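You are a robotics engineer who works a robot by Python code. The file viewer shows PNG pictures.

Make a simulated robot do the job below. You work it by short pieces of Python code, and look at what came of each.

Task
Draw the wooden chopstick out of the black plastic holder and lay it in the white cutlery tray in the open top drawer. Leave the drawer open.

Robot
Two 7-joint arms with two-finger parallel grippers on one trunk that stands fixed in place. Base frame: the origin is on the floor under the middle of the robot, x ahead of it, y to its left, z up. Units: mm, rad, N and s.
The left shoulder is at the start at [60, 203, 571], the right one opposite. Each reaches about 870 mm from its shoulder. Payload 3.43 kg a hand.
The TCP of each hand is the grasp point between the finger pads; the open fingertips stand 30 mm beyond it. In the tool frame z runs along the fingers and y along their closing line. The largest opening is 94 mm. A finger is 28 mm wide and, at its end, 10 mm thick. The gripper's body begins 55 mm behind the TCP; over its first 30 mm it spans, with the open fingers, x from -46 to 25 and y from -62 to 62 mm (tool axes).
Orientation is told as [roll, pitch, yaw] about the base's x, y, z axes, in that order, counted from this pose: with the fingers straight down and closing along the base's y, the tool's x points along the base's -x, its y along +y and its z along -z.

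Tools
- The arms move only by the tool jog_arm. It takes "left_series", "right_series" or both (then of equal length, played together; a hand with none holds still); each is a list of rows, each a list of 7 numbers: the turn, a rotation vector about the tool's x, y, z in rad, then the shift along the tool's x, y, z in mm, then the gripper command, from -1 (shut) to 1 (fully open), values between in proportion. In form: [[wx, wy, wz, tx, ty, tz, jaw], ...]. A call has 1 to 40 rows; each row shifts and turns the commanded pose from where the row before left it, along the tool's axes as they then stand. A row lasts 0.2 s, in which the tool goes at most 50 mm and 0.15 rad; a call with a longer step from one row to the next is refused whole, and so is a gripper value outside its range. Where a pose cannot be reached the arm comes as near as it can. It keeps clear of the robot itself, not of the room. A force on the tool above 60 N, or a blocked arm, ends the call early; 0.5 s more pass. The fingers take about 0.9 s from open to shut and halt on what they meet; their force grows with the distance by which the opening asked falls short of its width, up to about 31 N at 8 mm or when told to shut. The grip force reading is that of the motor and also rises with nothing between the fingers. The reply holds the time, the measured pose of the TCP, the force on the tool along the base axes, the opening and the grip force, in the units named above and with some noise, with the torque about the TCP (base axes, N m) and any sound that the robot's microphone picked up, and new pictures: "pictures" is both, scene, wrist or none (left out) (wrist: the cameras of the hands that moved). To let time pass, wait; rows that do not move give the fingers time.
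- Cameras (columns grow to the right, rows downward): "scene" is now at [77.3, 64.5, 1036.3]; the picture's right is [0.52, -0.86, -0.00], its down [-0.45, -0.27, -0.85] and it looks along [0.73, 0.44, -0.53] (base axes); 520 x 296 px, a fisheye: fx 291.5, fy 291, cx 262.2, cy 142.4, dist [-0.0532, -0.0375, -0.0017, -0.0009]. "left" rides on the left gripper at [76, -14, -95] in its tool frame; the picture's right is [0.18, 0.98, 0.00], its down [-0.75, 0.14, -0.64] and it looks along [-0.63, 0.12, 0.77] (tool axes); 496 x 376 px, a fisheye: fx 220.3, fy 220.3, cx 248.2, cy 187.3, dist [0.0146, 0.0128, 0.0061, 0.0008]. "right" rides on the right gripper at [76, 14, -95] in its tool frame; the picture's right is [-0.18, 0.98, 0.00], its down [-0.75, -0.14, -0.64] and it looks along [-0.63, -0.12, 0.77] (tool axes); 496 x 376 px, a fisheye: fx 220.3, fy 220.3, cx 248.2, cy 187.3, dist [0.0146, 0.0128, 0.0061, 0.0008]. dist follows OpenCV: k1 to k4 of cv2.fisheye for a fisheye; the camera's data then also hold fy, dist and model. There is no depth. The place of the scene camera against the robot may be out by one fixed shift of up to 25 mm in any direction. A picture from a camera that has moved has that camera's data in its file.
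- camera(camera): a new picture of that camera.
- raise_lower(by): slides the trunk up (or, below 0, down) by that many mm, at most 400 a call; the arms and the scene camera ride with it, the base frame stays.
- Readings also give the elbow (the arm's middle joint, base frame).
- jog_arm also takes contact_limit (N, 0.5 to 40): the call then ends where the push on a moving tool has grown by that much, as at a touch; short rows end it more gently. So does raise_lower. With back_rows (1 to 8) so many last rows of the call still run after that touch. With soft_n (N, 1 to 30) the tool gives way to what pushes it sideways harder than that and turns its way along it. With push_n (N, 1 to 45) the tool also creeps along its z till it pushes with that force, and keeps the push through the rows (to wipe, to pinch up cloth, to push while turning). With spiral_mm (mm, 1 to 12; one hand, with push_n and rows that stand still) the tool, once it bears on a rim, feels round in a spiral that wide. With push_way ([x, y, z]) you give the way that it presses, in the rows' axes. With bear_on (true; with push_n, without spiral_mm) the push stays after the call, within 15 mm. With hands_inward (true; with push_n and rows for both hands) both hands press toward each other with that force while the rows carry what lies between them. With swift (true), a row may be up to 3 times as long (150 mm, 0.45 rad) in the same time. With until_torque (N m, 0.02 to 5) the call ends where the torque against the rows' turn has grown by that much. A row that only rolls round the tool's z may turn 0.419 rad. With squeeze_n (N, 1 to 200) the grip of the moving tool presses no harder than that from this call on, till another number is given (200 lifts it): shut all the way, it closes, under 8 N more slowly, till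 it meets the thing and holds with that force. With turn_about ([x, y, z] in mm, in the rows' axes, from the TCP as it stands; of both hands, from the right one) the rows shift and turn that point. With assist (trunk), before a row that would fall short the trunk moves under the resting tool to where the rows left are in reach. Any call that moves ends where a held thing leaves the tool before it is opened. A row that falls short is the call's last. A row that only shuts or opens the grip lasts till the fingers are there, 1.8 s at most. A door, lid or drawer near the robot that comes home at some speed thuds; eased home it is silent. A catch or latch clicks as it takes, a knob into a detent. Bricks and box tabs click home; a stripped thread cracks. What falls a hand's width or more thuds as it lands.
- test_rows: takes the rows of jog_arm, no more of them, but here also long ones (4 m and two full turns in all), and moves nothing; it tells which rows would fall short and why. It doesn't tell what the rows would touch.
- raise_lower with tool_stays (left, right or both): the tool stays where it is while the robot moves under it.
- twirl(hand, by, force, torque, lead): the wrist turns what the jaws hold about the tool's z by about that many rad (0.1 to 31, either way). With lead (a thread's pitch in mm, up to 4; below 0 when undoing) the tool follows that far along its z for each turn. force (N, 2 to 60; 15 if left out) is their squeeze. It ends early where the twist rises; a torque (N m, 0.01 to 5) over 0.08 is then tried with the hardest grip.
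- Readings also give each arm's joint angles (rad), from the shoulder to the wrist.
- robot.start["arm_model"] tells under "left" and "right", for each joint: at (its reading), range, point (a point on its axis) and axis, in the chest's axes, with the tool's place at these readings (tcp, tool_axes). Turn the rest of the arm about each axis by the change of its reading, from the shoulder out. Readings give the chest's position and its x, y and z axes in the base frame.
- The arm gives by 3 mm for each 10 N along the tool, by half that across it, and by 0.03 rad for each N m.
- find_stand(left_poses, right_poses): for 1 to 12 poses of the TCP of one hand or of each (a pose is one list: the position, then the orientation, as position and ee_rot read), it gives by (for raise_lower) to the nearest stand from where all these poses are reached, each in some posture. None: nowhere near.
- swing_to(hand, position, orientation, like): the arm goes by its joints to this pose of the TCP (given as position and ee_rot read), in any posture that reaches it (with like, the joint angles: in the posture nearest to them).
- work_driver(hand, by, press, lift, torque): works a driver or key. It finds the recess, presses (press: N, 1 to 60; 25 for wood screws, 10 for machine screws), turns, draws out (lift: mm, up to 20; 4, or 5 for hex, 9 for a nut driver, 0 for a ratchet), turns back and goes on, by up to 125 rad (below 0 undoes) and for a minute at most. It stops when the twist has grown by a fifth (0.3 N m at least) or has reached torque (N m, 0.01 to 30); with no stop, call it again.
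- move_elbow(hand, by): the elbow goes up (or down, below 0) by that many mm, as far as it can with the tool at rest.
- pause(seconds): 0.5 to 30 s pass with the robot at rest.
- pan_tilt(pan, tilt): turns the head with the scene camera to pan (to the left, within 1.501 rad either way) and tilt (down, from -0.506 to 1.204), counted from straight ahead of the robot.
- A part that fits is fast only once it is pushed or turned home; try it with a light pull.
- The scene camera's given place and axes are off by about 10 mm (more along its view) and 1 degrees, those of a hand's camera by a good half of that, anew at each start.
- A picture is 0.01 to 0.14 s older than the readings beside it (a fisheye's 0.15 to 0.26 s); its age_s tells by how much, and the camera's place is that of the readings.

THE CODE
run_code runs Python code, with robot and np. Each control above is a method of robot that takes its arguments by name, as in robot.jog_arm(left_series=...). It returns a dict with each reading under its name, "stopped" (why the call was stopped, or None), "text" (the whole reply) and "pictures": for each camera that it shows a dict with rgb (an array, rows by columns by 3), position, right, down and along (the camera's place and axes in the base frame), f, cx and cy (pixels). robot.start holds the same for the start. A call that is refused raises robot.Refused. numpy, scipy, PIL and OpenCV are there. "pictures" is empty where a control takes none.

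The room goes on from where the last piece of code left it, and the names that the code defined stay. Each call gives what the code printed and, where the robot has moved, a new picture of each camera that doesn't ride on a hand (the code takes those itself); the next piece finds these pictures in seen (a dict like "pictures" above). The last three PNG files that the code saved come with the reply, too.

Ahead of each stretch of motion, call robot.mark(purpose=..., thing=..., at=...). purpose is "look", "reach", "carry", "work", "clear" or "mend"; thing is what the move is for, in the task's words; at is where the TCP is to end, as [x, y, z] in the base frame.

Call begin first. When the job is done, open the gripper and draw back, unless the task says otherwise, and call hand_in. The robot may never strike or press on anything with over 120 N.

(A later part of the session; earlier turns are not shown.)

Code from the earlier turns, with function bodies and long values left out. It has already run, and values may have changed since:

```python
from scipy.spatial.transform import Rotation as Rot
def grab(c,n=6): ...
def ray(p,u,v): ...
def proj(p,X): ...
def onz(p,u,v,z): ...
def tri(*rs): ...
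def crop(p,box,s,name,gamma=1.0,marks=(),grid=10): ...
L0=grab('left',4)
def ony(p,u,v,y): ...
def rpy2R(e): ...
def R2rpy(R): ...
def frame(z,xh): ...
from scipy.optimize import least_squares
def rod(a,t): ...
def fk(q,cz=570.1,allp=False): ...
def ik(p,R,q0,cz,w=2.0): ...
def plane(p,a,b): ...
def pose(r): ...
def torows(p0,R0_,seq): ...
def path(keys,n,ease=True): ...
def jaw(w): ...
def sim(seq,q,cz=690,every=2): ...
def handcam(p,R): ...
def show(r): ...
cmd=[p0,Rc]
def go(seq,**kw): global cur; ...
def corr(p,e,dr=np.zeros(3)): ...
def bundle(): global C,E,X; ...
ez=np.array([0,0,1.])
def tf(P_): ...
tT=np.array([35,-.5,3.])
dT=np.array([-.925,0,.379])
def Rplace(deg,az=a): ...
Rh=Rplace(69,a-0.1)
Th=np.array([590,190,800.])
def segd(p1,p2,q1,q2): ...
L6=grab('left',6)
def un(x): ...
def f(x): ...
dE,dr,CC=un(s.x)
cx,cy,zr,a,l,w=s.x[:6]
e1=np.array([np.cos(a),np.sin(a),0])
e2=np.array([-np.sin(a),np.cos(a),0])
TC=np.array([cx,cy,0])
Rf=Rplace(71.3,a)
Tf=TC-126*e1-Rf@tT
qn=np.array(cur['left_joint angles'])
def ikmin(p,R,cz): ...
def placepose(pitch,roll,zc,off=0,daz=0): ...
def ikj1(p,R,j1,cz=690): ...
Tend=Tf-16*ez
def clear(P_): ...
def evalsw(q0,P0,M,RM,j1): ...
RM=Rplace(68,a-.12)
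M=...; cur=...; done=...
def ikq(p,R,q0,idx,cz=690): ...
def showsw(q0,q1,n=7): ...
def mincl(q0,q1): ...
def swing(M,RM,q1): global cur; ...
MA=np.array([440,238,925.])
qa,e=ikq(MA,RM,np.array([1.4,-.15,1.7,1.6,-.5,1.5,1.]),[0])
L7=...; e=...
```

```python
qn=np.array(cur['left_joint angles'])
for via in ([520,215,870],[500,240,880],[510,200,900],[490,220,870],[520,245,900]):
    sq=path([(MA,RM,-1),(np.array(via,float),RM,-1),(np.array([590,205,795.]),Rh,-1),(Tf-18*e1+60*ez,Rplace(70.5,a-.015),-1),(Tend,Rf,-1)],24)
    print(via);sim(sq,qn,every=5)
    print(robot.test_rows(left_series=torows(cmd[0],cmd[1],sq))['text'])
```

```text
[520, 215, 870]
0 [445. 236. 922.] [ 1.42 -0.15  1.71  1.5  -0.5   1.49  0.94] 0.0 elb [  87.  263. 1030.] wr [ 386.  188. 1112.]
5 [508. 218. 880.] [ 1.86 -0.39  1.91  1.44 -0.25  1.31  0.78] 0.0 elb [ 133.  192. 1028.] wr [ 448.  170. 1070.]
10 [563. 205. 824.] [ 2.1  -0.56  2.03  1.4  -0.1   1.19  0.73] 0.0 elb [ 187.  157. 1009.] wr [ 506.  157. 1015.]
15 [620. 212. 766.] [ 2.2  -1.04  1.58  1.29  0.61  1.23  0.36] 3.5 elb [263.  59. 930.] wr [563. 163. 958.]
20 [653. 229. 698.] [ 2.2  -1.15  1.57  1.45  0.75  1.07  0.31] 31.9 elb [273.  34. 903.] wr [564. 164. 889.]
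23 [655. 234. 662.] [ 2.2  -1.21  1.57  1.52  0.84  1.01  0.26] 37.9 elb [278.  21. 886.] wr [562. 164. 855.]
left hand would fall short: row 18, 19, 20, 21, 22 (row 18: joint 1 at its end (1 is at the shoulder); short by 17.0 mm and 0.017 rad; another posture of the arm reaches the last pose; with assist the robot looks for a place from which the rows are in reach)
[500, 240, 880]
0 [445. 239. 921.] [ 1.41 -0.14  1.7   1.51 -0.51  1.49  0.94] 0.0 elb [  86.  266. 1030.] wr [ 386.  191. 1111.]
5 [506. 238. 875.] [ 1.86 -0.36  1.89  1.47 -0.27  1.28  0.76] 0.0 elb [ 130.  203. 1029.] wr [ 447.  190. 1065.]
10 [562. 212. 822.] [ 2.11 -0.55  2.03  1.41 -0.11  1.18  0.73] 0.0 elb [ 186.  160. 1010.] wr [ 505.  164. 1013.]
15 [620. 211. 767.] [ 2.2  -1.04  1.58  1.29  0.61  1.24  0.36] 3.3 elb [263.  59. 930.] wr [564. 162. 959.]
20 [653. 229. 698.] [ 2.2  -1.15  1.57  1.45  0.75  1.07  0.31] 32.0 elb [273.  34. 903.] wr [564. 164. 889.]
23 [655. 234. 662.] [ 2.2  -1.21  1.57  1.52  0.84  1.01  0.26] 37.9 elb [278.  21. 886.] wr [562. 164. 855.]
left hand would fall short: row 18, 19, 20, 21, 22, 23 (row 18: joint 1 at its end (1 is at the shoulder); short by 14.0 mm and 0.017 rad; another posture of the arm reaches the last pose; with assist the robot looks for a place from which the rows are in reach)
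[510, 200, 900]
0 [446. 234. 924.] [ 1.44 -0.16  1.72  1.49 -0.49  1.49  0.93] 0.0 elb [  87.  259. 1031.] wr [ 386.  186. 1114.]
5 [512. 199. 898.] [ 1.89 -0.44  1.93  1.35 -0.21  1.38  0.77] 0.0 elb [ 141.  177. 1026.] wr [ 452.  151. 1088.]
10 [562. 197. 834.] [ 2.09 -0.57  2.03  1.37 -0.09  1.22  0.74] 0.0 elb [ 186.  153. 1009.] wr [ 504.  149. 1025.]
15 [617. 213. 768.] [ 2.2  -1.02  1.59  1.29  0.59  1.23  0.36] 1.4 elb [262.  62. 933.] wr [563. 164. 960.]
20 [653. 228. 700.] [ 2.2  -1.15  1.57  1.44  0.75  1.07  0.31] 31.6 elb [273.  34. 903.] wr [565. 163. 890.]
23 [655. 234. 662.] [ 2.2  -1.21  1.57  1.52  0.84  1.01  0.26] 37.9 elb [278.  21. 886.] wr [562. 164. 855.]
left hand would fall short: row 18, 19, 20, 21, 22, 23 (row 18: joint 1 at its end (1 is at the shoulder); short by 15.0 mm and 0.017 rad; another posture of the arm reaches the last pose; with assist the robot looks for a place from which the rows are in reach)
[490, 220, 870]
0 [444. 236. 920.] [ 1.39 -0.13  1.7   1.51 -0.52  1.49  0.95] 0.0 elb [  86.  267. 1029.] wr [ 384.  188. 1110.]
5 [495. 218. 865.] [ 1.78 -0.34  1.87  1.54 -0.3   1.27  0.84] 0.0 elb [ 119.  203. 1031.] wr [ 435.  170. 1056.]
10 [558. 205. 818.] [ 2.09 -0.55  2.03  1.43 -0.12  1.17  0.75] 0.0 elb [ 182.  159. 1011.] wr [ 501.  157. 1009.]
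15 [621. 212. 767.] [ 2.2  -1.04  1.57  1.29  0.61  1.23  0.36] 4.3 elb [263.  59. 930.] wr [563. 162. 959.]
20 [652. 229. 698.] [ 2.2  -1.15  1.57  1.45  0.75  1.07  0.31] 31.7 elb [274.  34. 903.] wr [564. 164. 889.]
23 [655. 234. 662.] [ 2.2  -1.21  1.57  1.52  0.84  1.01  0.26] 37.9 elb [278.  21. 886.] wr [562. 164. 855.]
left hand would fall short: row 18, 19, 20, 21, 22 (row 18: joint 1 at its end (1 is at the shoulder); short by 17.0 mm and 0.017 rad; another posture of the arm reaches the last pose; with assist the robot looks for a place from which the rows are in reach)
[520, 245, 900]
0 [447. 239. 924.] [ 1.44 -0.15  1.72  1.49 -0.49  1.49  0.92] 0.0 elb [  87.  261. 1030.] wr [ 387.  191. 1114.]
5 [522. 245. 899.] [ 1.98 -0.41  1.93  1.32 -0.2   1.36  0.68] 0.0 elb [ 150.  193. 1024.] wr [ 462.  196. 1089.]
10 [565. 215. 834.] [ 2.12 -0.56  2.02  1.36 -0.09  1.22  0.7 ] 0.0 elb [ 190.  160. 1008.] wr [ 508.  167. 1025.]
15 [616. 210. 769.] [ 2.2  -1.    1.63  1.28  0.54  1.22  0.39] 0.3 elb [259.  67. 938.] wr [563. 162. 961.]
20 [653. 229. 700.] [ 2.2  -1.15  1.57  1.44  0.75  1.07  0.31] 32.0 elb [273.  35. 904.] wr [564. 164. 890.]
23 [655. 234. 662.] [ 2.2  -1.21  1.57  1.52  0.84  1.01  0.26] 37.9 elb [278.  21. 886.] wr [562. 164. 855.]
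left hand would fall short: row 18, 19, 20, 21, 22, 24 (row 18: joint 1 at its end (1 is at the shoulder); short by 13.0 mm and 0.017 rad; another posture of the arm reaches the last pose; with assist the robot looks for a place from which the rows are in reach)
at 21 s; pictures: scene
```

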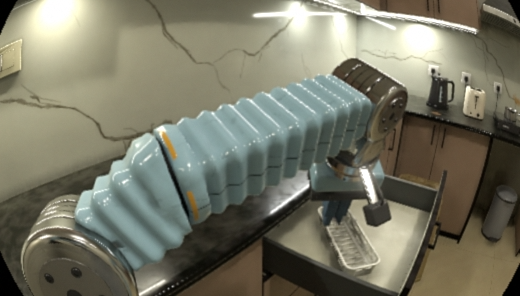

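```python
def endq(M,q):
    for p,R,j in path([(M,RM,-1),(np.array([590,205,795.]),Rh,-1),(Tend,Rf,-1)],16): q,e,_=ik(p,R,q,690)
    return q,e,fk(q,690,True)[2][3]
done=False
for M,js in [((530,195,875),(.2,.35,-.15,-.35)),((490,210,900),(.3,.1,.5,-.2)),((460,228,915),(.3,0,.5,.7))]:
    M=np.array(M,float)
    for j1 in js:
        q1,e=ikq(M,RM,np.array([j1,.25,j1+.55,1.45,-.8,1.55,1.2]),[0]);qe,ee,el=endq(M,q1);cl=mincl(qn,q1)
        print(M,q1.round(2),round(e,1),'clear',round(cl),'end',qe.round(2),el.round())
        if e>1 or cl<45 or ee>1 or el[1]>335: continue
        robot.mark(purpose='carry',thing='wooden chopstick',at=M.tolist())
        try:
            cur=robot.swing_to(hand='left',position=M.tolist(),orientation=R2rpy(RM).tolist(),like=q1.tolist());show(cur);done=True
            cmd[:]=pose(cur) if cur['stopped'] else [M,RM];break
        except robot.Refused as ex: print('   refused',ex)
    if done:break
```

```text
[530. 195. 875.] [ 0.2   0.38  0.87  1.37 -0.94  1.63  1.27] 0.0 clear 65 end [ 0.26  0.79  0.69  1.28 -1.14  1.33  1.38] [321. 321. 884.]
   refused it found no way there; nothing moved
[530. 195. 875.] [ 0.35  0.48  1.16  1.37 -1.07  1.73  1.33] 0.0 clear 66 end [ 0.37  0.88  0.94  1.28 -1.32  1.46  1.43] [330. 341. 856.]
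[530. 195. 875.] [-0.15  0.29  0.35  1.37 -0.76  1.51  1.17] 0.0 clear 58 end [ 0.01  0.71  0.23  1.28 -0.84  1.16  1.27] [309. 279. 917.]
   refused it found no way there; nothing moved
[530. 195. 875.] [-0.35  0.28  0.09  1.37 -0.68  1.47  1.12] 0.0 clear 50 end [-0.13  0.7  -0.    1.28 -0.68  1.09  1.19] [305. 255. 928.]
   refused it found no way there; nothing moved
[490. 210. 900.] [ 0.3   0.25  0.93  1.43 -0.85  1.64  1.22] 0.0 clear 82 end [ 0.27  0.8   0.71  1.28 -1.16  1.34  1.39] [322. 323. 881.]
   refused it found no way there; nothing moved
[490. 210. 900.] [ 0.1   0.2   0.66  1.43 -0.78  1.59  1.18] 0.0 clear 81 end [ 0.16  0.74  0.49  1.28 -1.01  1.25  1.34] [315. 303. 901.]
   refused it found no way there; nothing moved
[490. 210. 900.] [ 0.5   0.37  1.29  1.43 -1.    1.76  1.31] 0.0 clear 82 end [ 0.39  0.9   0.98  1.28 -1.35  1.48  1.43] [331. 344. 851.]
[490. 210. 900.] [-0.2   0.17  0.29  1.43 -0.71  1.54  1.13] 0.0 clear 78 end [-0.03  0.7   0.17  1.28 -0.8   1.14  1.25] [308. 272. 921.]
   refused it found no way there; nothing moved
[460. 228. 915.] [ 0.3   0.11  0.83  1.48 -0.74  1.6   1.13] 0.0 clear 91 end [ 0.23  0.78  0.63  1.28 -1.1   1.31  1.37] [319. 316. 889.]
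   refused it found no way there; nothing moved
[460. 228. 915.] [-0.    0.08  0.49  1.48 -0.7   1.58  1.1 ] 0.0 clear 91 end [ 0.07  0.72  0.35  1.28 -0.92  1.2   1.3 ] [312. 290. 911.]
   refused it found no way there; nothing moved
[460. 228. 915.] [ 0.5   0.14  1.08  1.48 -0.78  1.63  1.17] 0.0 clear 91 end [ 0.31  0.83  0.8   1.28 -1.22  1.39  1.41] [325. 331. 872.]
{'stopped': None, 't': 23.1, 'left_position': [459.7, 226.4, 914.9], 'left_ee_rot': [0.0, -0.385, 0.68], 'left_force': [0.3, 1.0, -0.4], 'left_moment': [0.02, 0.0, 0.02], 'left_gripper_width': 5.7, 'left_gripper_force': 30.9, 'left_joint angles': [0.463, 0.12, 1.025, 1.487, -0.766, 1.623, 1.157], 'left_elbow': [128.9, 320.2, 1011.8], 'chest position': [1.6, 0.2, 690.2]}
at 23 s; pictures: scene
```

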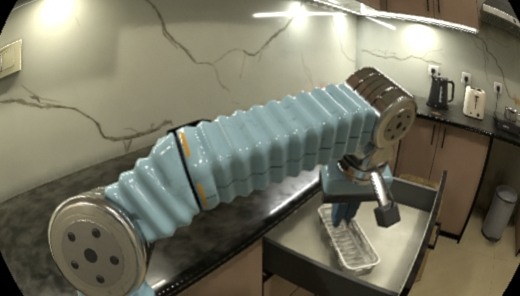

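```python
EE={k:E[k]+dE[k] for k in E}
c0=corr(L0,EE['L']);c7=corr(L7,EE['L']);c6=corr(L6,EE['L'])
for z in(795,805): print(z,onz(c0,118.5,55,z),onz(c0,125,135,z),onz(c7,400,104,z),onz(c7,470,82,z),onz(c6,440,211,z),onz(c6,490,198,z))
qn=np.array(cur['left_joint angles'])
H=Tf-32*e1+84*ez;RH=Rplace(70,a-.03)
sq1=path([(cmd[0],cmd[1],-1),(np.array([565,205,835.]),Rh,-1),(H,RH,-1)],10)
sq2=path([(H,RH,-1),(Tf-9*e1+38*ez,Rf,-1),(Tf,Rf,-1)],7)
for p,R,j in sq1+sq2: t=p+R@(tT+255*dT);print(tf(p+R@tT),tf(t),t.round(),round(clear(t)))
sim(sq1+sq2+[(Tend,Rf,-1)],qn,every=3)
t=robot.test_rows(left_series=torows(cmd[0],cmd[1],sq1+sq2+[(Tend-8*ez,Rf,-1)]))['text'];print(t)
if t.startswith('every'):
    robot.mark(purpose='carry',thing='wooden chopstick',at=Tend.tolist())
    go(sq1)
    L8=grab('left',5);c=corr(L8,EE['L']);PL8=pose(cur);S8=grab('scene',8);cs=corr(S8,EE['S'])
    rim=[TC+i*l/2*e1+j*w/2*e2+zr*ez for i in(-1,-.5,0,1) for j in(-1,0,1) if abs(i)==1 or j]
    crop(L8,(0,0,496,376),3,'a.png',0.9,grid=20,marks=[proj(c,q) for q in rim])
    crop(S8,(290,160,430,296),8,'b.png',0.8,marks=[proj(cs,PL8[0]+PL8[1]@(tT+s*dT)) for s in(0,100,150,200,253)])
```

```text
795 [102.065 389.385 795.   ] [160.001 390.117 795.   ] [335.656 371.946 795.   ] [246.351 378.928 795.   ] [482.401 330.811 795.   ] [431.482 338.565 795.   ]
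805 [100.648 395.097 805.   ] [154.299 395.774 805.   ] [337.533 361.091 805.   ] [253.121 367.691 805.   ] [488.651 297.191 805.   ] [446.036 303.68  805.   ]
[-260.7  130.5  893. ] [ -7.6 100.4 891.3] [643. 366. 891.] 85
[-251.9  113.8  880.6] [  1.4  84.7 878.2] [661. 361. 878.] 74
[-240.6   93.6  864.8] [ 12.7  65.6 861.5] [682. 356. 861.] 60
[-229.    74.4  848.3] [ 24.5  47.6 844.1] [703. 352. 844.] 48
[-216.7   56.9  831. ] [ 36.9  31.2 825.9] [724. 349. 826.] 38
[-203.6   41.2  812.5] [ 50.2  18.  806.4] [742. 350. 806.] 33
[-189.8   27.3  792.9] [ 64.4   9.  785.5] [759. 353. 785.] 30
[-175.4   14.9  772.4] [ 79.    1.4 763.7] [774. 359. 764.] 24
[-163.6    5.5  755.6] [ 90.9  -4.  746. ] [787. 363. 746.] 20
[-157.7    1.   747.2] [ 96.9  -6.7 737.1] [793. 366. 737.] 17
[-154.3    0.8  741.5] [100.3  -5.8 730.6] [794. 369. 731.] 14
[-147.8    0.6  729.9] [106.8  -4.1 717.5] [798. 375. 717.] 8
[-140.3    0.3  715.2] [114.2  -1.9 700.9] [801. 381. 701.] 2
[-134.3   -0.   699.9] [120.1  -0.  684. ] [804. 387. 684.] 0
[-129.9   -0.   683.8] [124.5  -0.  667.8] [807. 390. 668.] 0
[-127.2   -0.   670.6] [127.2   0.  654.7] [809. 392. 655.] 0
[-126.    -0.   663.9] [128.4  -0.  648. ] [810. 393. 648.] 0
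0 [469. 225. 909.] [ 0.44  0.17  1.02  1.47 -0.8   1.63  1.18] 0.0 elb [ 141.  322. 1005.] wr [ 410.  177. 1099.]
3 [531. 209. 864.] [ 0.3   0.39  0.96  1.4  -0.96  1.62  1.28] 0.0 elb [211. 325. 977.] wr [ 474.  162. 1055.]
6 [592. 205. 808.] [ 0.23  0.58  0.88  1.29 -1.07  1.58  1.32] 0.0 elb [268. 317. 942.] wr [ 538.  158. 1000.]
9 [632. 211. 762.] [ 0.21  0.71  0.83  1.2  -1.14  1.54  1.33] 0.0 elb [302. 310. 913.] wr [582. 162. 955.]
12 [644. 224. 729.] [ 0.24  0.75  0.81  1.2  -1.15  1.49  1.34] 0.0 elb [312. 316. 899.] wr [597. 176. 923.]
15 [654. 233. 685.] [ 0.28  0.8   0.78  1.24 -1.18  1.41  1.37] 0.0 elb [320. 324. 882.] wr [608. 186. 879.]
17 [655. 234. 662.] [ 0.3   0.82  0.77  1.28 -1.2   1.37  1.4 ] 0.0 elb [323. 328. 875.] wr [609. 187. 856.]
every row is in reach

{'stopped': None, 't': 25.6, 'left_position': [630.7, 209.0, 762.8], 'left_ee_rot': [0.001, -0.348, 0.765], 'left_force': [0.9, 0.9, -0.1], 'left_moment': [0.02, 0.0, 0.03], 'left_gripper_width': 5.7, 'left_gripper_force': 31.1, 'left_joint angles': [0.208, 0.695, 0.822, 1.211, -1.129, 1.538, 1.332], 'left_elbow': [301.8, 306.0, 918.3], "left joints allow a turn about the tool's z of": [4.363, -1.745], 'chest position': [2.0, 0.2, 690.0]}
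err [-1.529 -2.206  0.8  ] [-0.     0.001 -0.003]
at 26 s; pictures: scene, a.png, b.png
```

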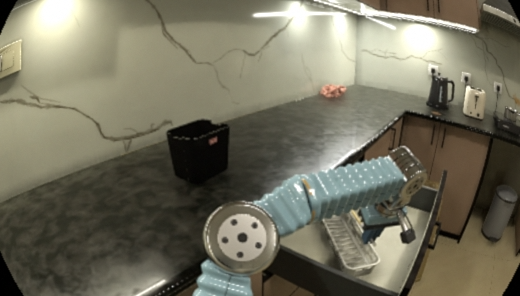

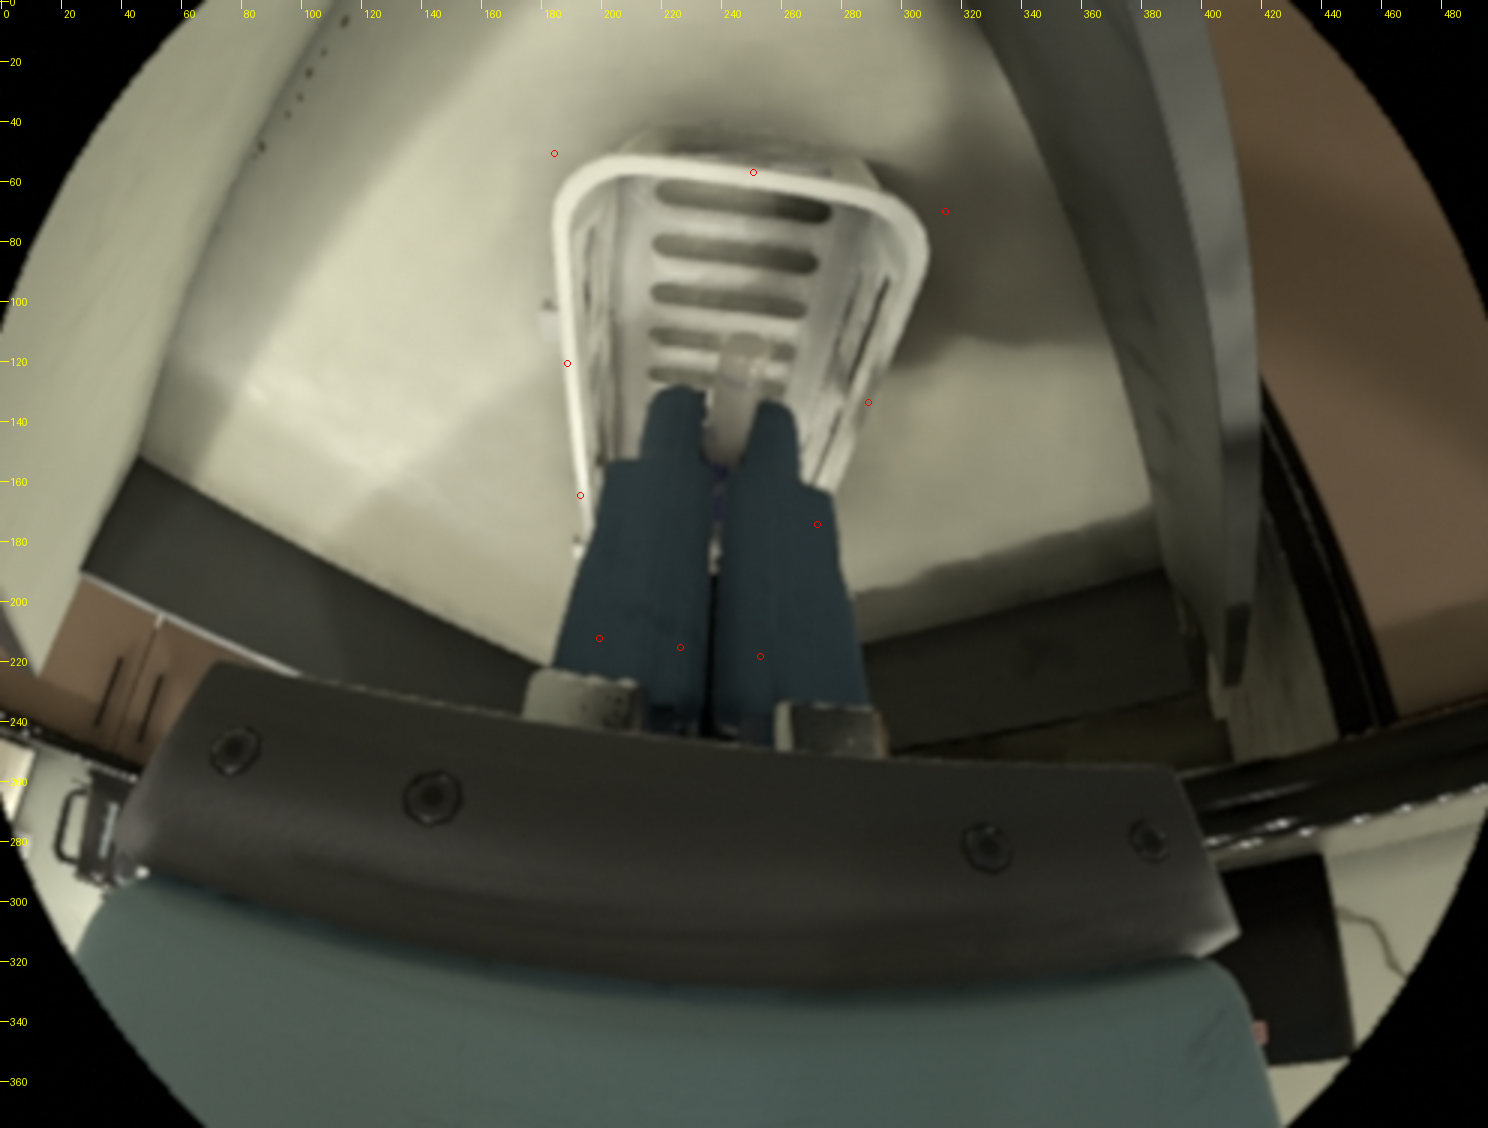

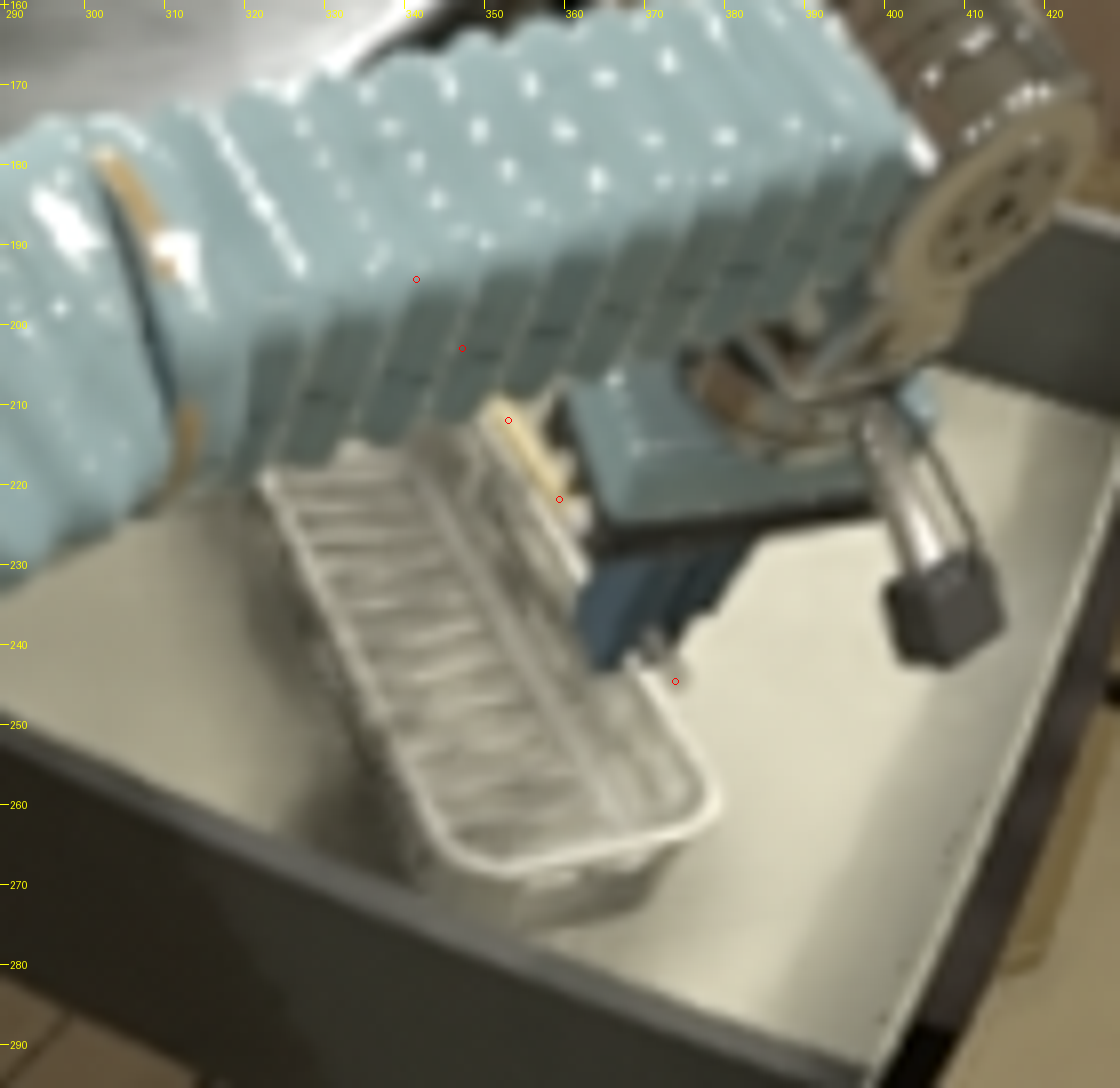

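```python
go(sq2)
L9=grab('left',5);c9=corr(L9,EE['L']);PL9=pose(cur);S9=grab('scene',8);cs=corr(S9,EE['S']);c8=corr(L8,EE['L'])
sl_=[tri(ray(c6,*u_),ray(c8,*v_)) for u_,v_ in [((210,90.3),(217,80.5)),((253.7,93),(272,87)),((210.5,102.5),(216.5,96.5)),((252.5,105.3),(268.3,102.5))]]
for q in sl_: print(tf(q[0]),q[1])
crop(L9,(100,0,400,250),5,'a.png',0.8,grid=10,marks=[proj(c9,q[0]) for q in sl_])
crop(S9,(300,190,410,296),9,'b.png',0.9,marks=[proj(cs,PL9[0]+PL9[1]@(tT+s*dT)) for s in(0,100,150,200,253)])
R9=grab('right',8);cr=corr(R9,EE['R'])
crop(R9,(386,110,486,220),9,'c.png',0.9,marks=[proj(cr,PL9[0]+PL9[1]@(tT+s*dT)) for s in(0,100,150,200,253)])
```

```text
{'stopped': None, 't': 28.0, 'left_position': [654.4, 234.7, 677.4], 'left_ee_rot': [-0.001, -0.326, 0.799], 'left_force': [0.7, -0.2, -0.1], 'left_moment': [-0.01, 0.01, 0.0], 'left_gripper_width': 5.7, 'left_gripper_force': 31.0, 'left_joint angles': [0.291, 0.792, 0.782, 1.264, -1.182, 1.396, 1.382], 'left_elbow': [318.6, 328.2, 882.2], "left joints allow a turn about the tool's z of": [4.363, -1.745], 'chest position': [2.0, 0.3, 690.2]}
err [-0.151  0.566 -0.6  ] [-0.001 -0.    -0.   ]
[-89.6 -29.6 615. ] [0.0, 0.0]
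[-95.9  27.9 622.5] [0.0, 0.0]
[-71.2 -28.9 618.9] [0.4, 0.4]
[-75.   28.4 622.4] [0.1, 0.1]
at 28 s; pictures: scene, a.png, b.png, c.png
```

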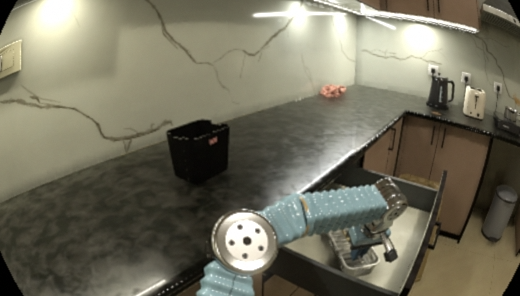

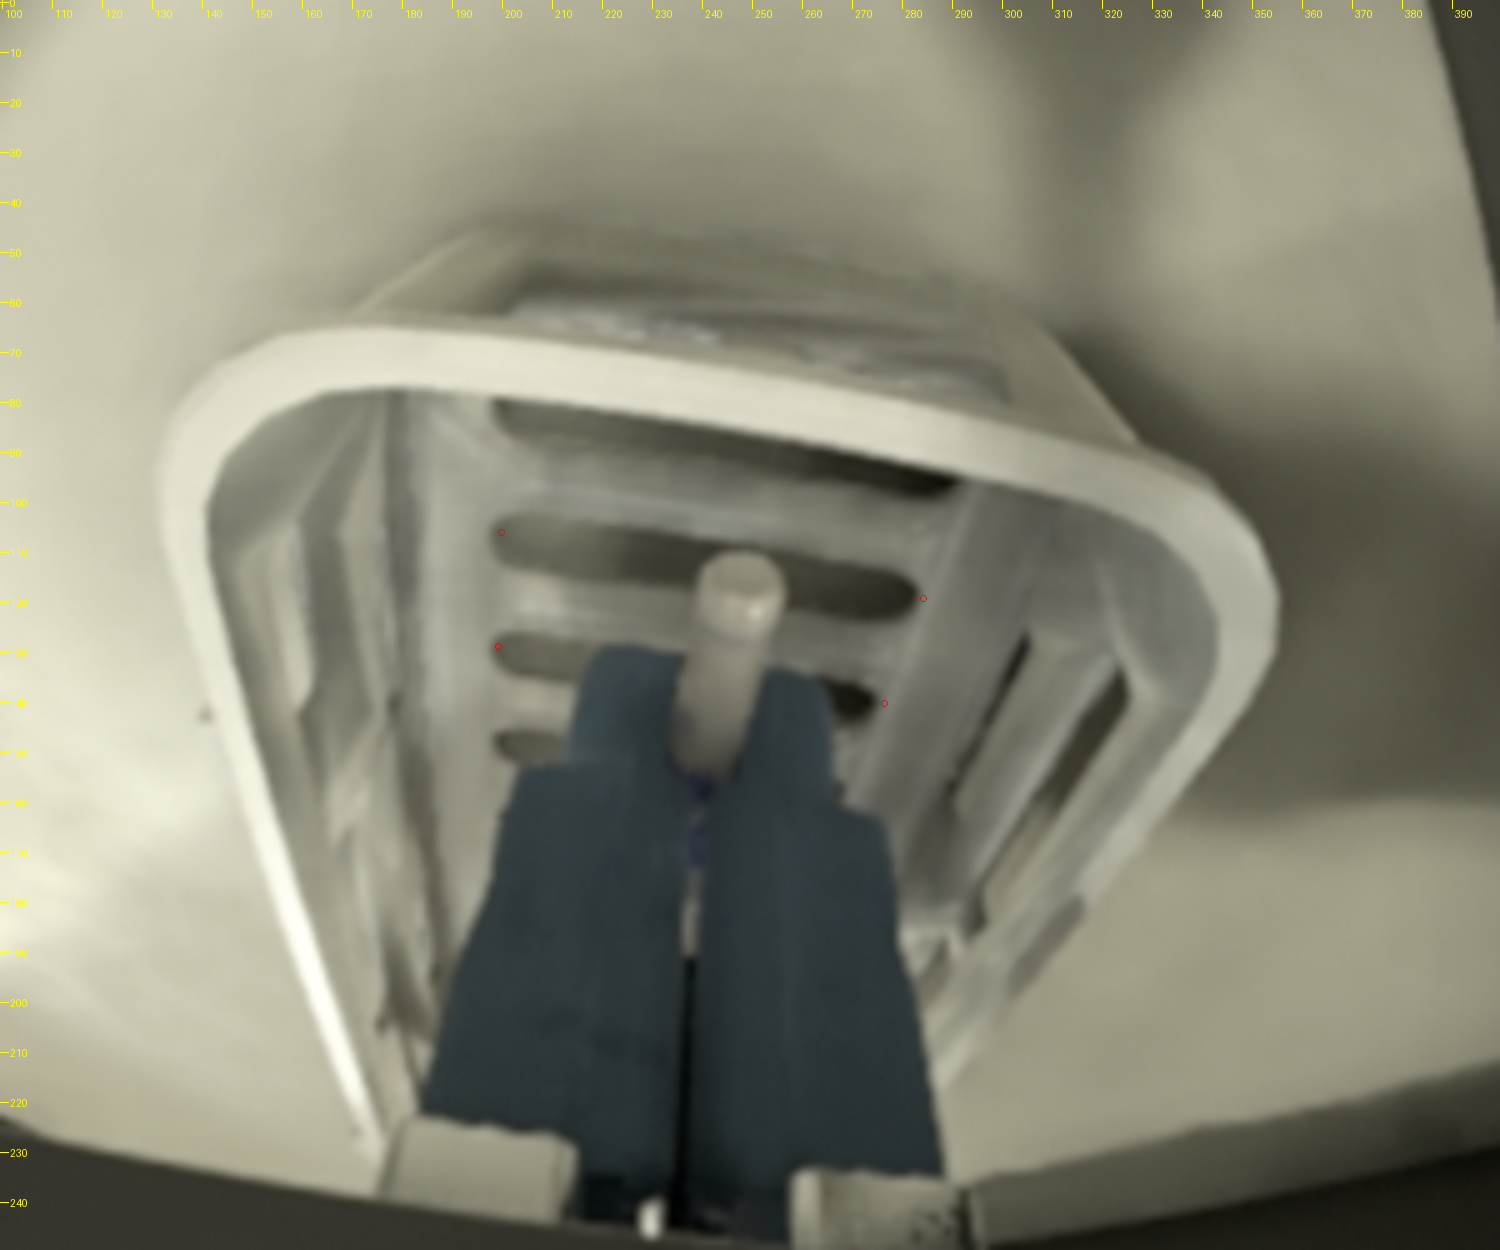

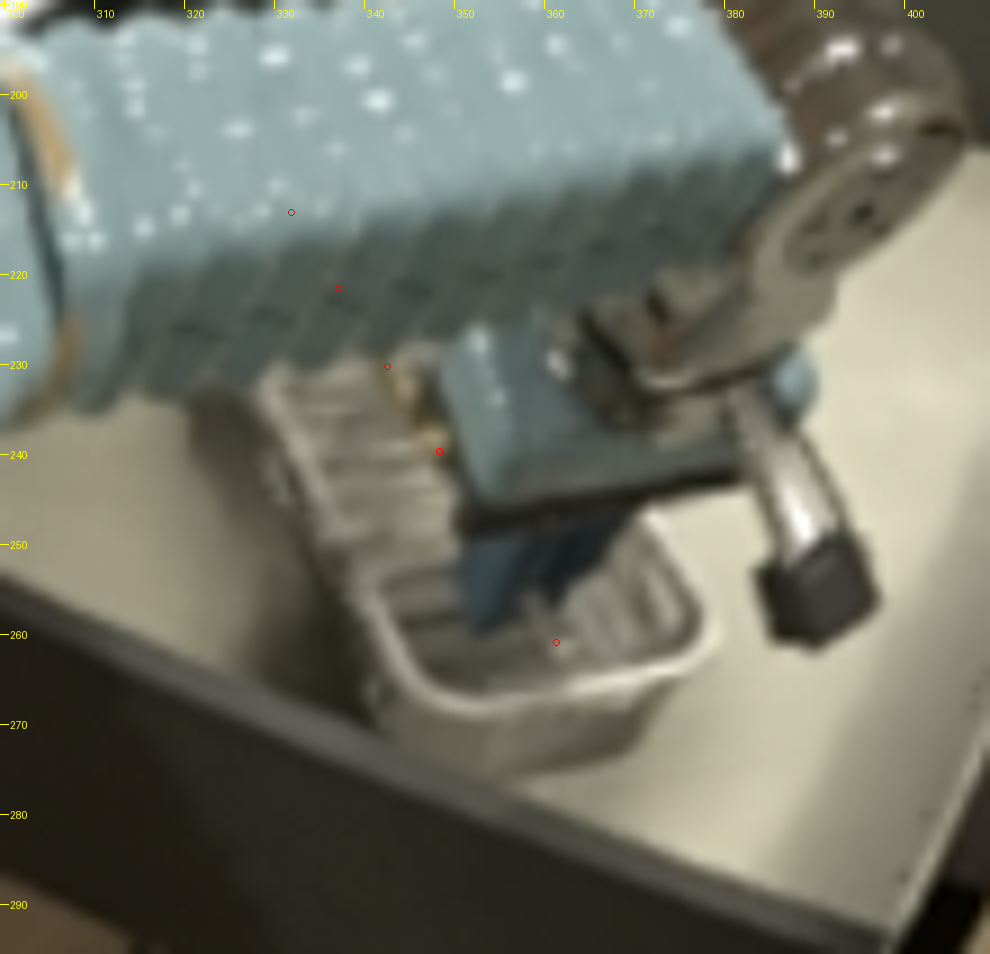

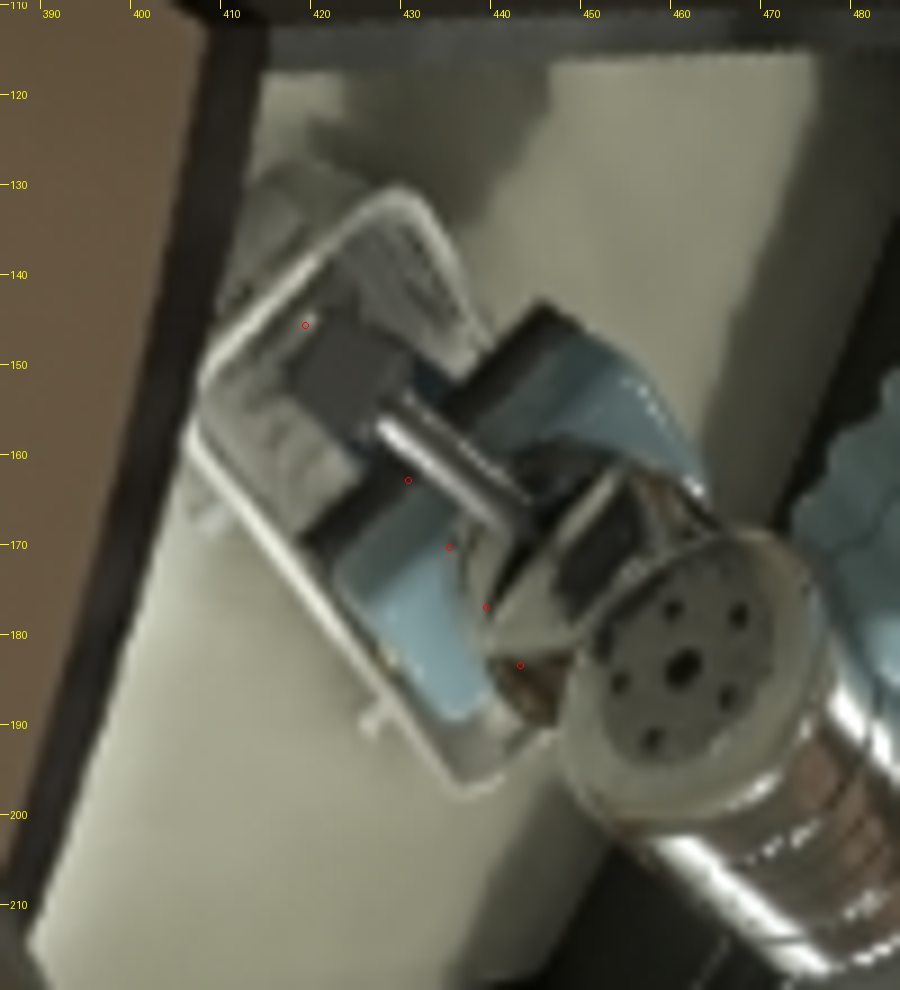

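```python
sl_=[tri(ray(c6,*u_),ray(c8,*v_),ray(c9,*w_)) for u_,v_,w_ in [((210,90.3),(217,80.5),(197.8,107)),((253.7,93),(272,87),(283,119)),((210.5,102.5),(216.5,96.5),(198.5,130)),((252.5,105.3),(268.3,102.5),(274.3,139.8))]]
for q in sl_: print(tf(q[0]),q[1])
zf=float(np.clip(np.mean([q[0][2] for q in sl_]),620,628))
Te=Tf-1.5*e1;Te[2]=zf+36;print(Te)
robot.mark(purpose='carry',thing='wooden chopstick',at=Te.tolist())
go(path([(Tf,Rf,-1),(Te,Rf,-1)],6),contact_limit=3)
L10=grab('left',4);crop(L10,(100,0,400,250),4,'a.png',0.8,grid=10)
```

```text
[-94.2 -28.8 621.8] [0.7, 0.2, 0.7]
[-94.   28.1 619.8] [0.1, 0.3, 0.3]
[-75.4 -28.1 624.3] [0.5, 0.4, 0.3]
[-71.4  28.5 618.2] [0.2, 0.7, 0.7]
[653.505 233.059 657.021]

{'stopped': None, 't': 29.7, 'left_position': [654.0, 231.8, 656.7], 'left_ee_rot': [-0.002, -0.334, 0.801], 'left_force': [-0.6, -0.1, 2.0], 'left_moment': [0.33, -0.26, 0.02], 'left_gripper_width': 5.8, 'left_gripper_force': 30.7, 'left_joint angles': [0.297, 0.806, 0.759, 1.306, -1.199, 1.353, 1.421], 'left_elbow': [321.9, 329.9, 879.5], "left joints allow a turn about the tool's z of": [4.363, -1.571], 'chest position': [1.9, 0.2, 690.3]}
err [ 0.495 -1.259 -0.321] [ 0.004 -0.007  0.002]
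at 30 s; pictures: scene, a.png
```

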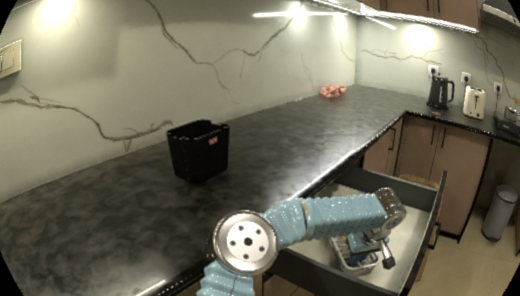

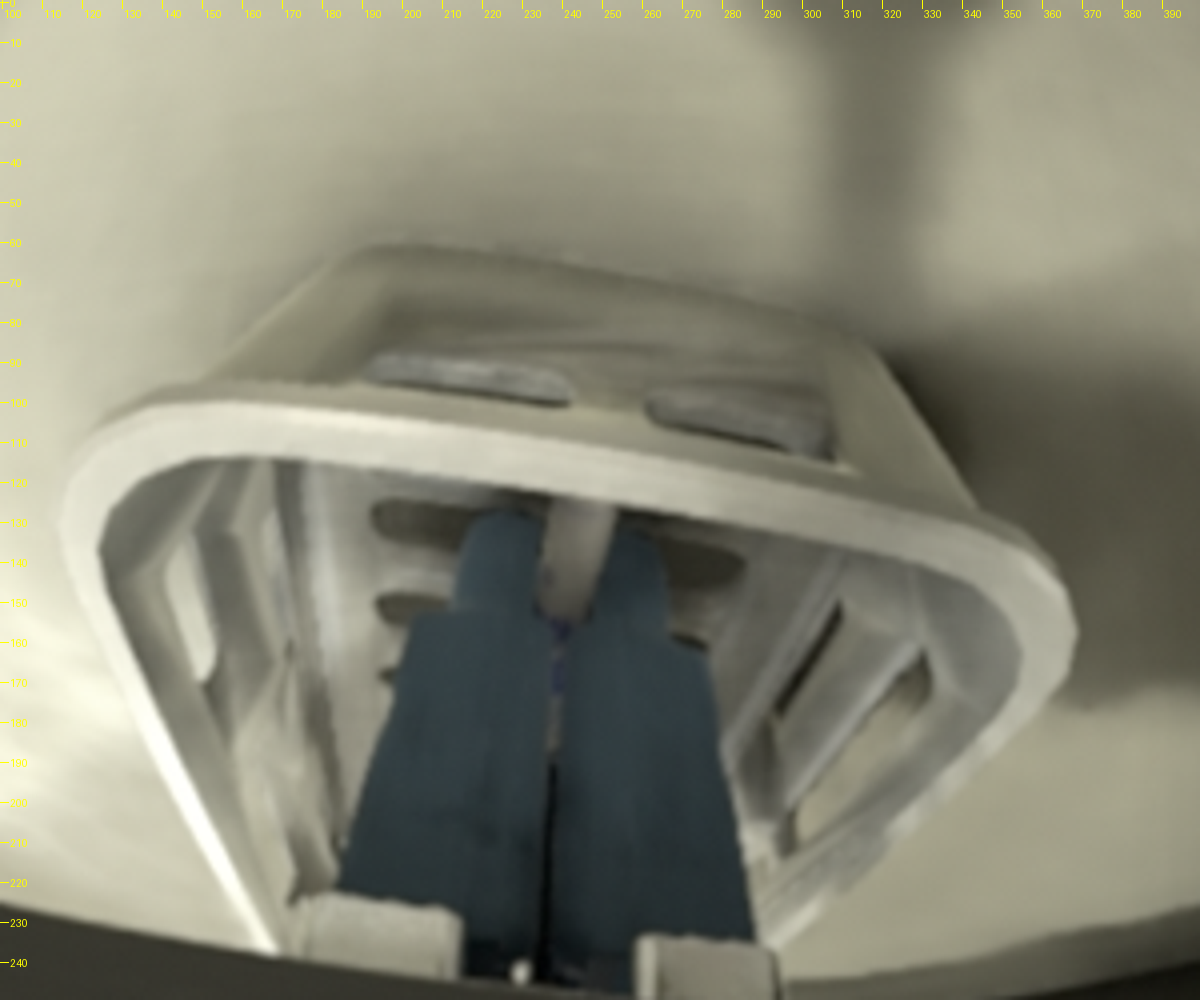

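```python
Tc=np.array([555,185,840.])
sq=path([(Te,Rf,jaw(22)),(Te+55*ez-6*e1,Rf,jaw(22)),(Tc,Rh,1)],11)
for p,R,j in sq: print(tf(p+R@[14,0,30]),round((j+1)*47))
t=robot.test_rows(left_series=torows(cmd[0],cmd[1],sq))['text'];print(t)
robot.mark(purpose='clear',thing='wooden chopstick',at=Tc.tolist())
go([(Te,Rf,jaw(14)),(Te,Rf,jaw(22)),(Te,Rf,jaw(22))]+sq)
L11=grab('left',6);S11=grab('scene',8);R11=grab('right',8)
crop(L11,(0,0,496,376),3,'a.png',1.0,grid=20)
crop(S11,(300,190,410,296),9,'b.png',1.0)
crop(R11,(386,110,486,220),9,'c.png',1.0)
```

```text
[-99.4   0.2 633.7] 22
[-100.7   -0.1  652.6] 22
[-104.1    0.3  675.5] 22
[-110.5    2.2  697. ] 31
[-120.     5.6  717. ] 41
[-132.2   10.2  735.8] 51
[-146.5   15.8  753.7] 61
[-162.5   22.2  770.8] 71
[-179.5   29.1  787.4] 82
[-193.6   34.9  800.5] 90
[-200.8   37.8  807. ] 94
every row is in reach

{'stopped': None, 't': 33.3, 'left_position': [555.3, 185.7, 840.8], 'left_ee_rot': [0.001, -0.367, 0.7], 'left_force': [-0.6, 0.5, 0.9], 'left_moment': [0.0, -0.02, 0.02], 'left_gripper_width': 94.0, 'left_gripper_force': 0.0, 'left_joint angles': [0.218, 0.478, 0.918, 1.356, -1.009, 1.621, 1.333], 'left_elbow': [240.0, 313.7, 966.5], "left joints allow a turn about the tool's z of": [4.363, -1.745], 'chest position': [1.8, 0.2, 689.7]}
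err [0.3 0.7 0.8] [ 0.001  0.    -0.   ]
at 33 s; pictures: scene, a.png, b.png, c.png
```

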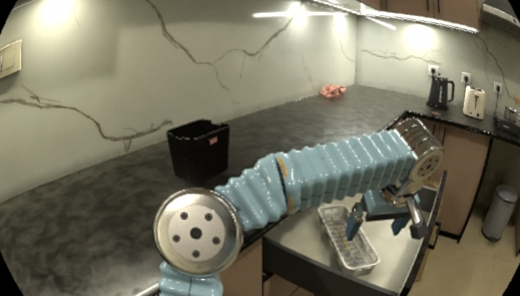

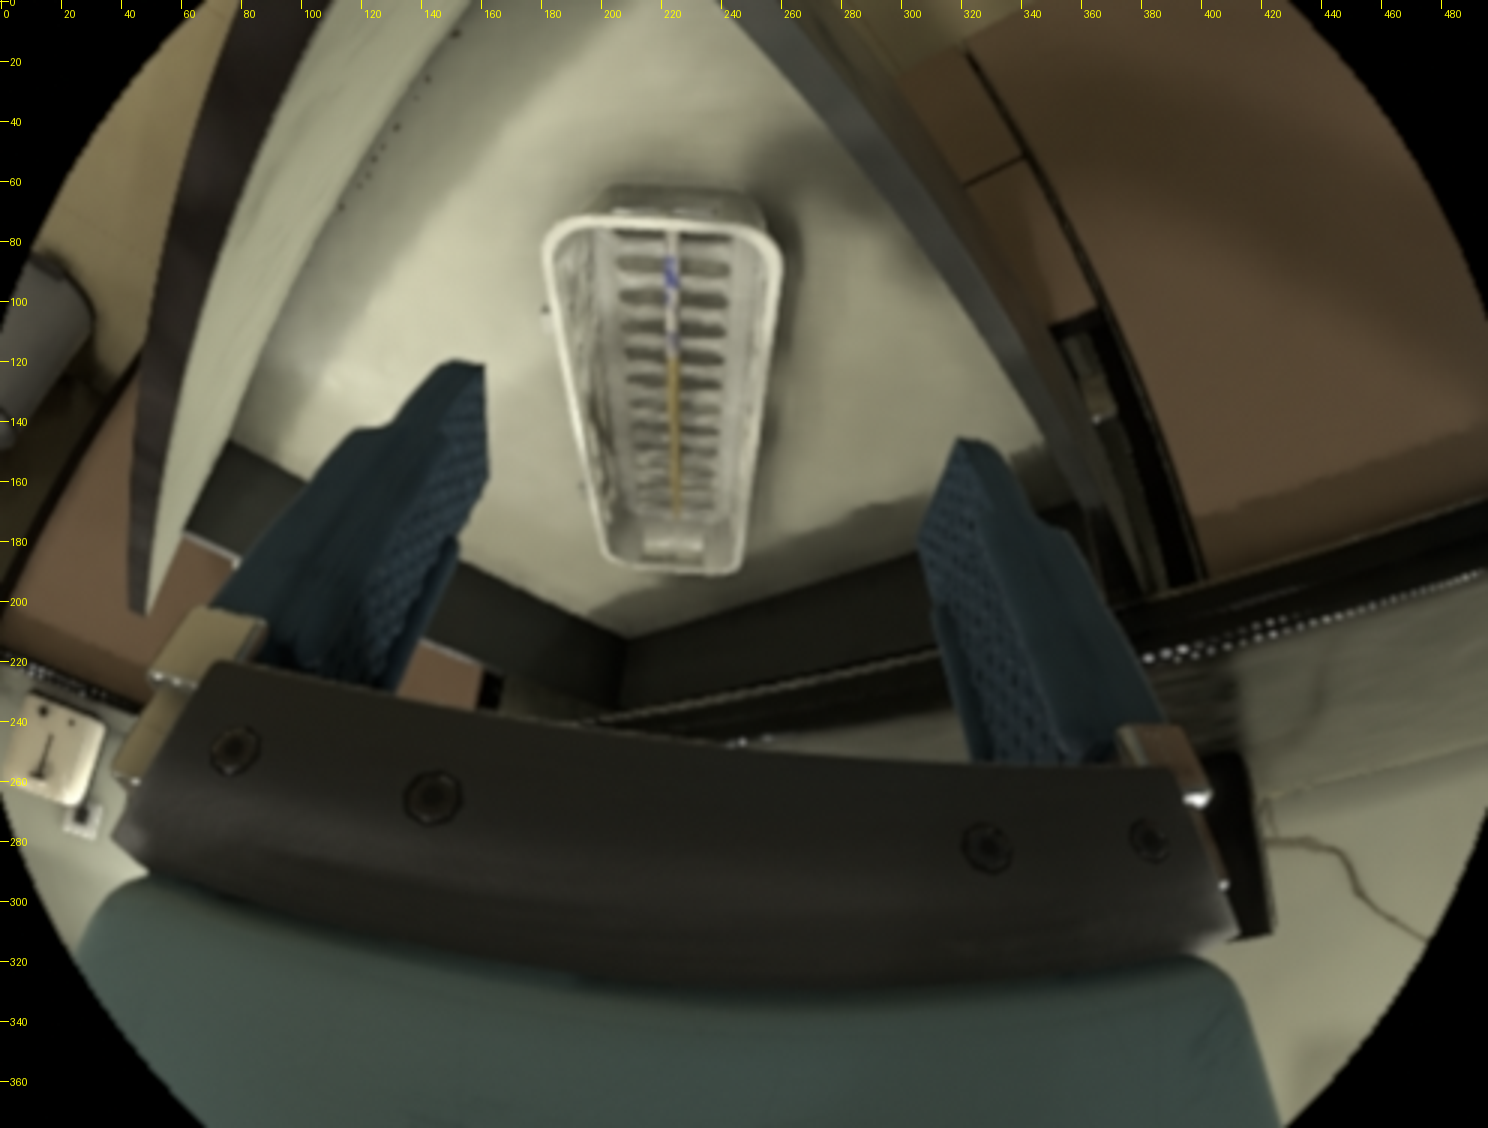

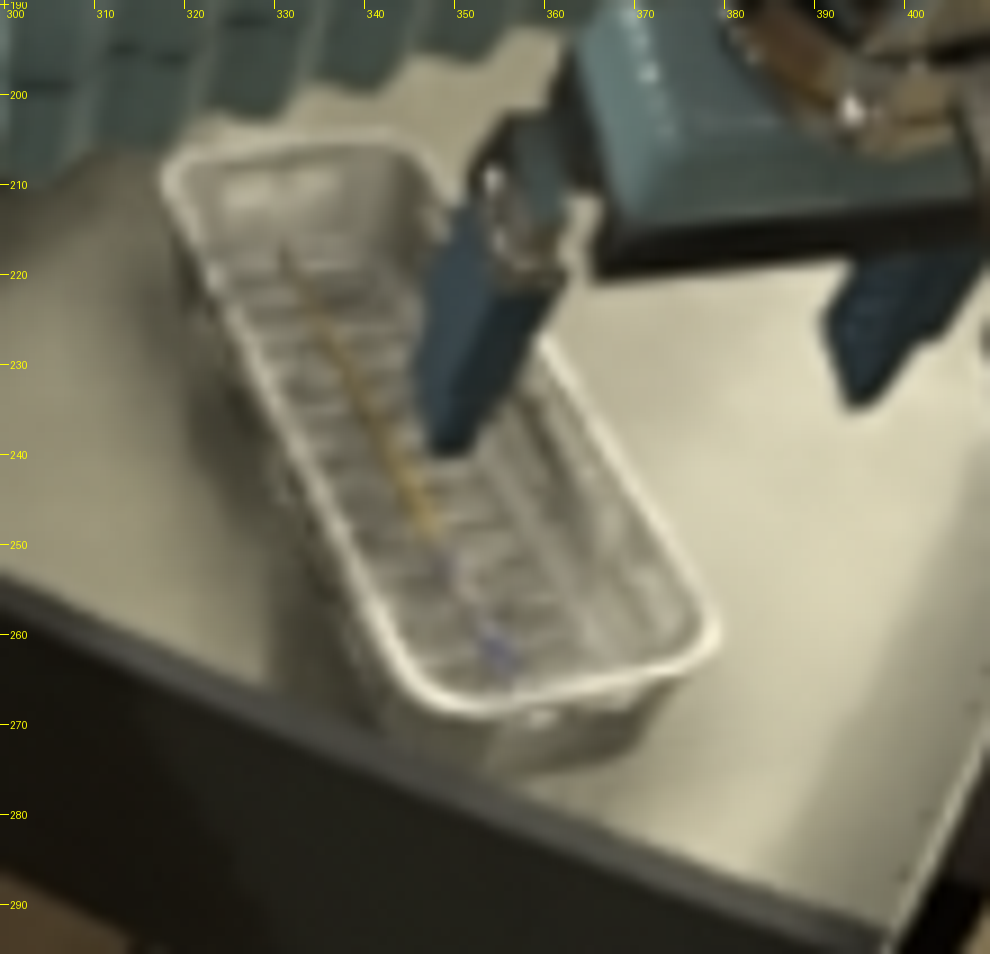

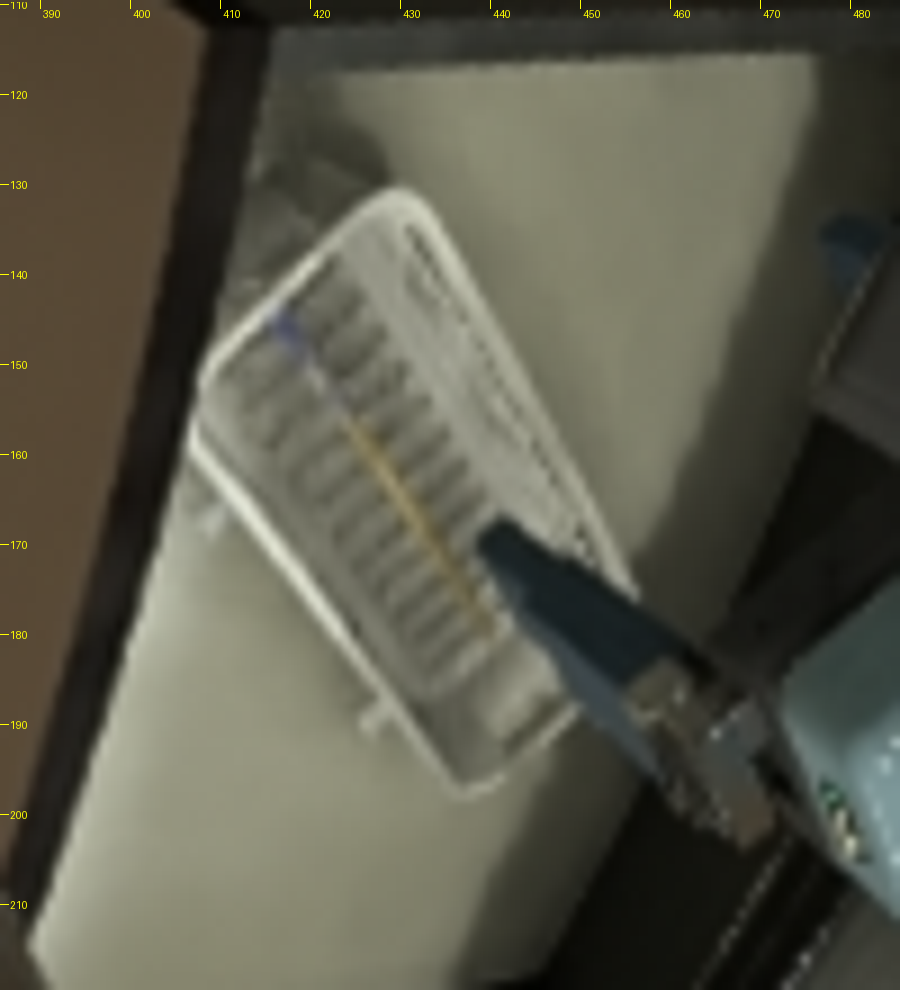

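Request:
hand_in()

```text
Handed in.
```

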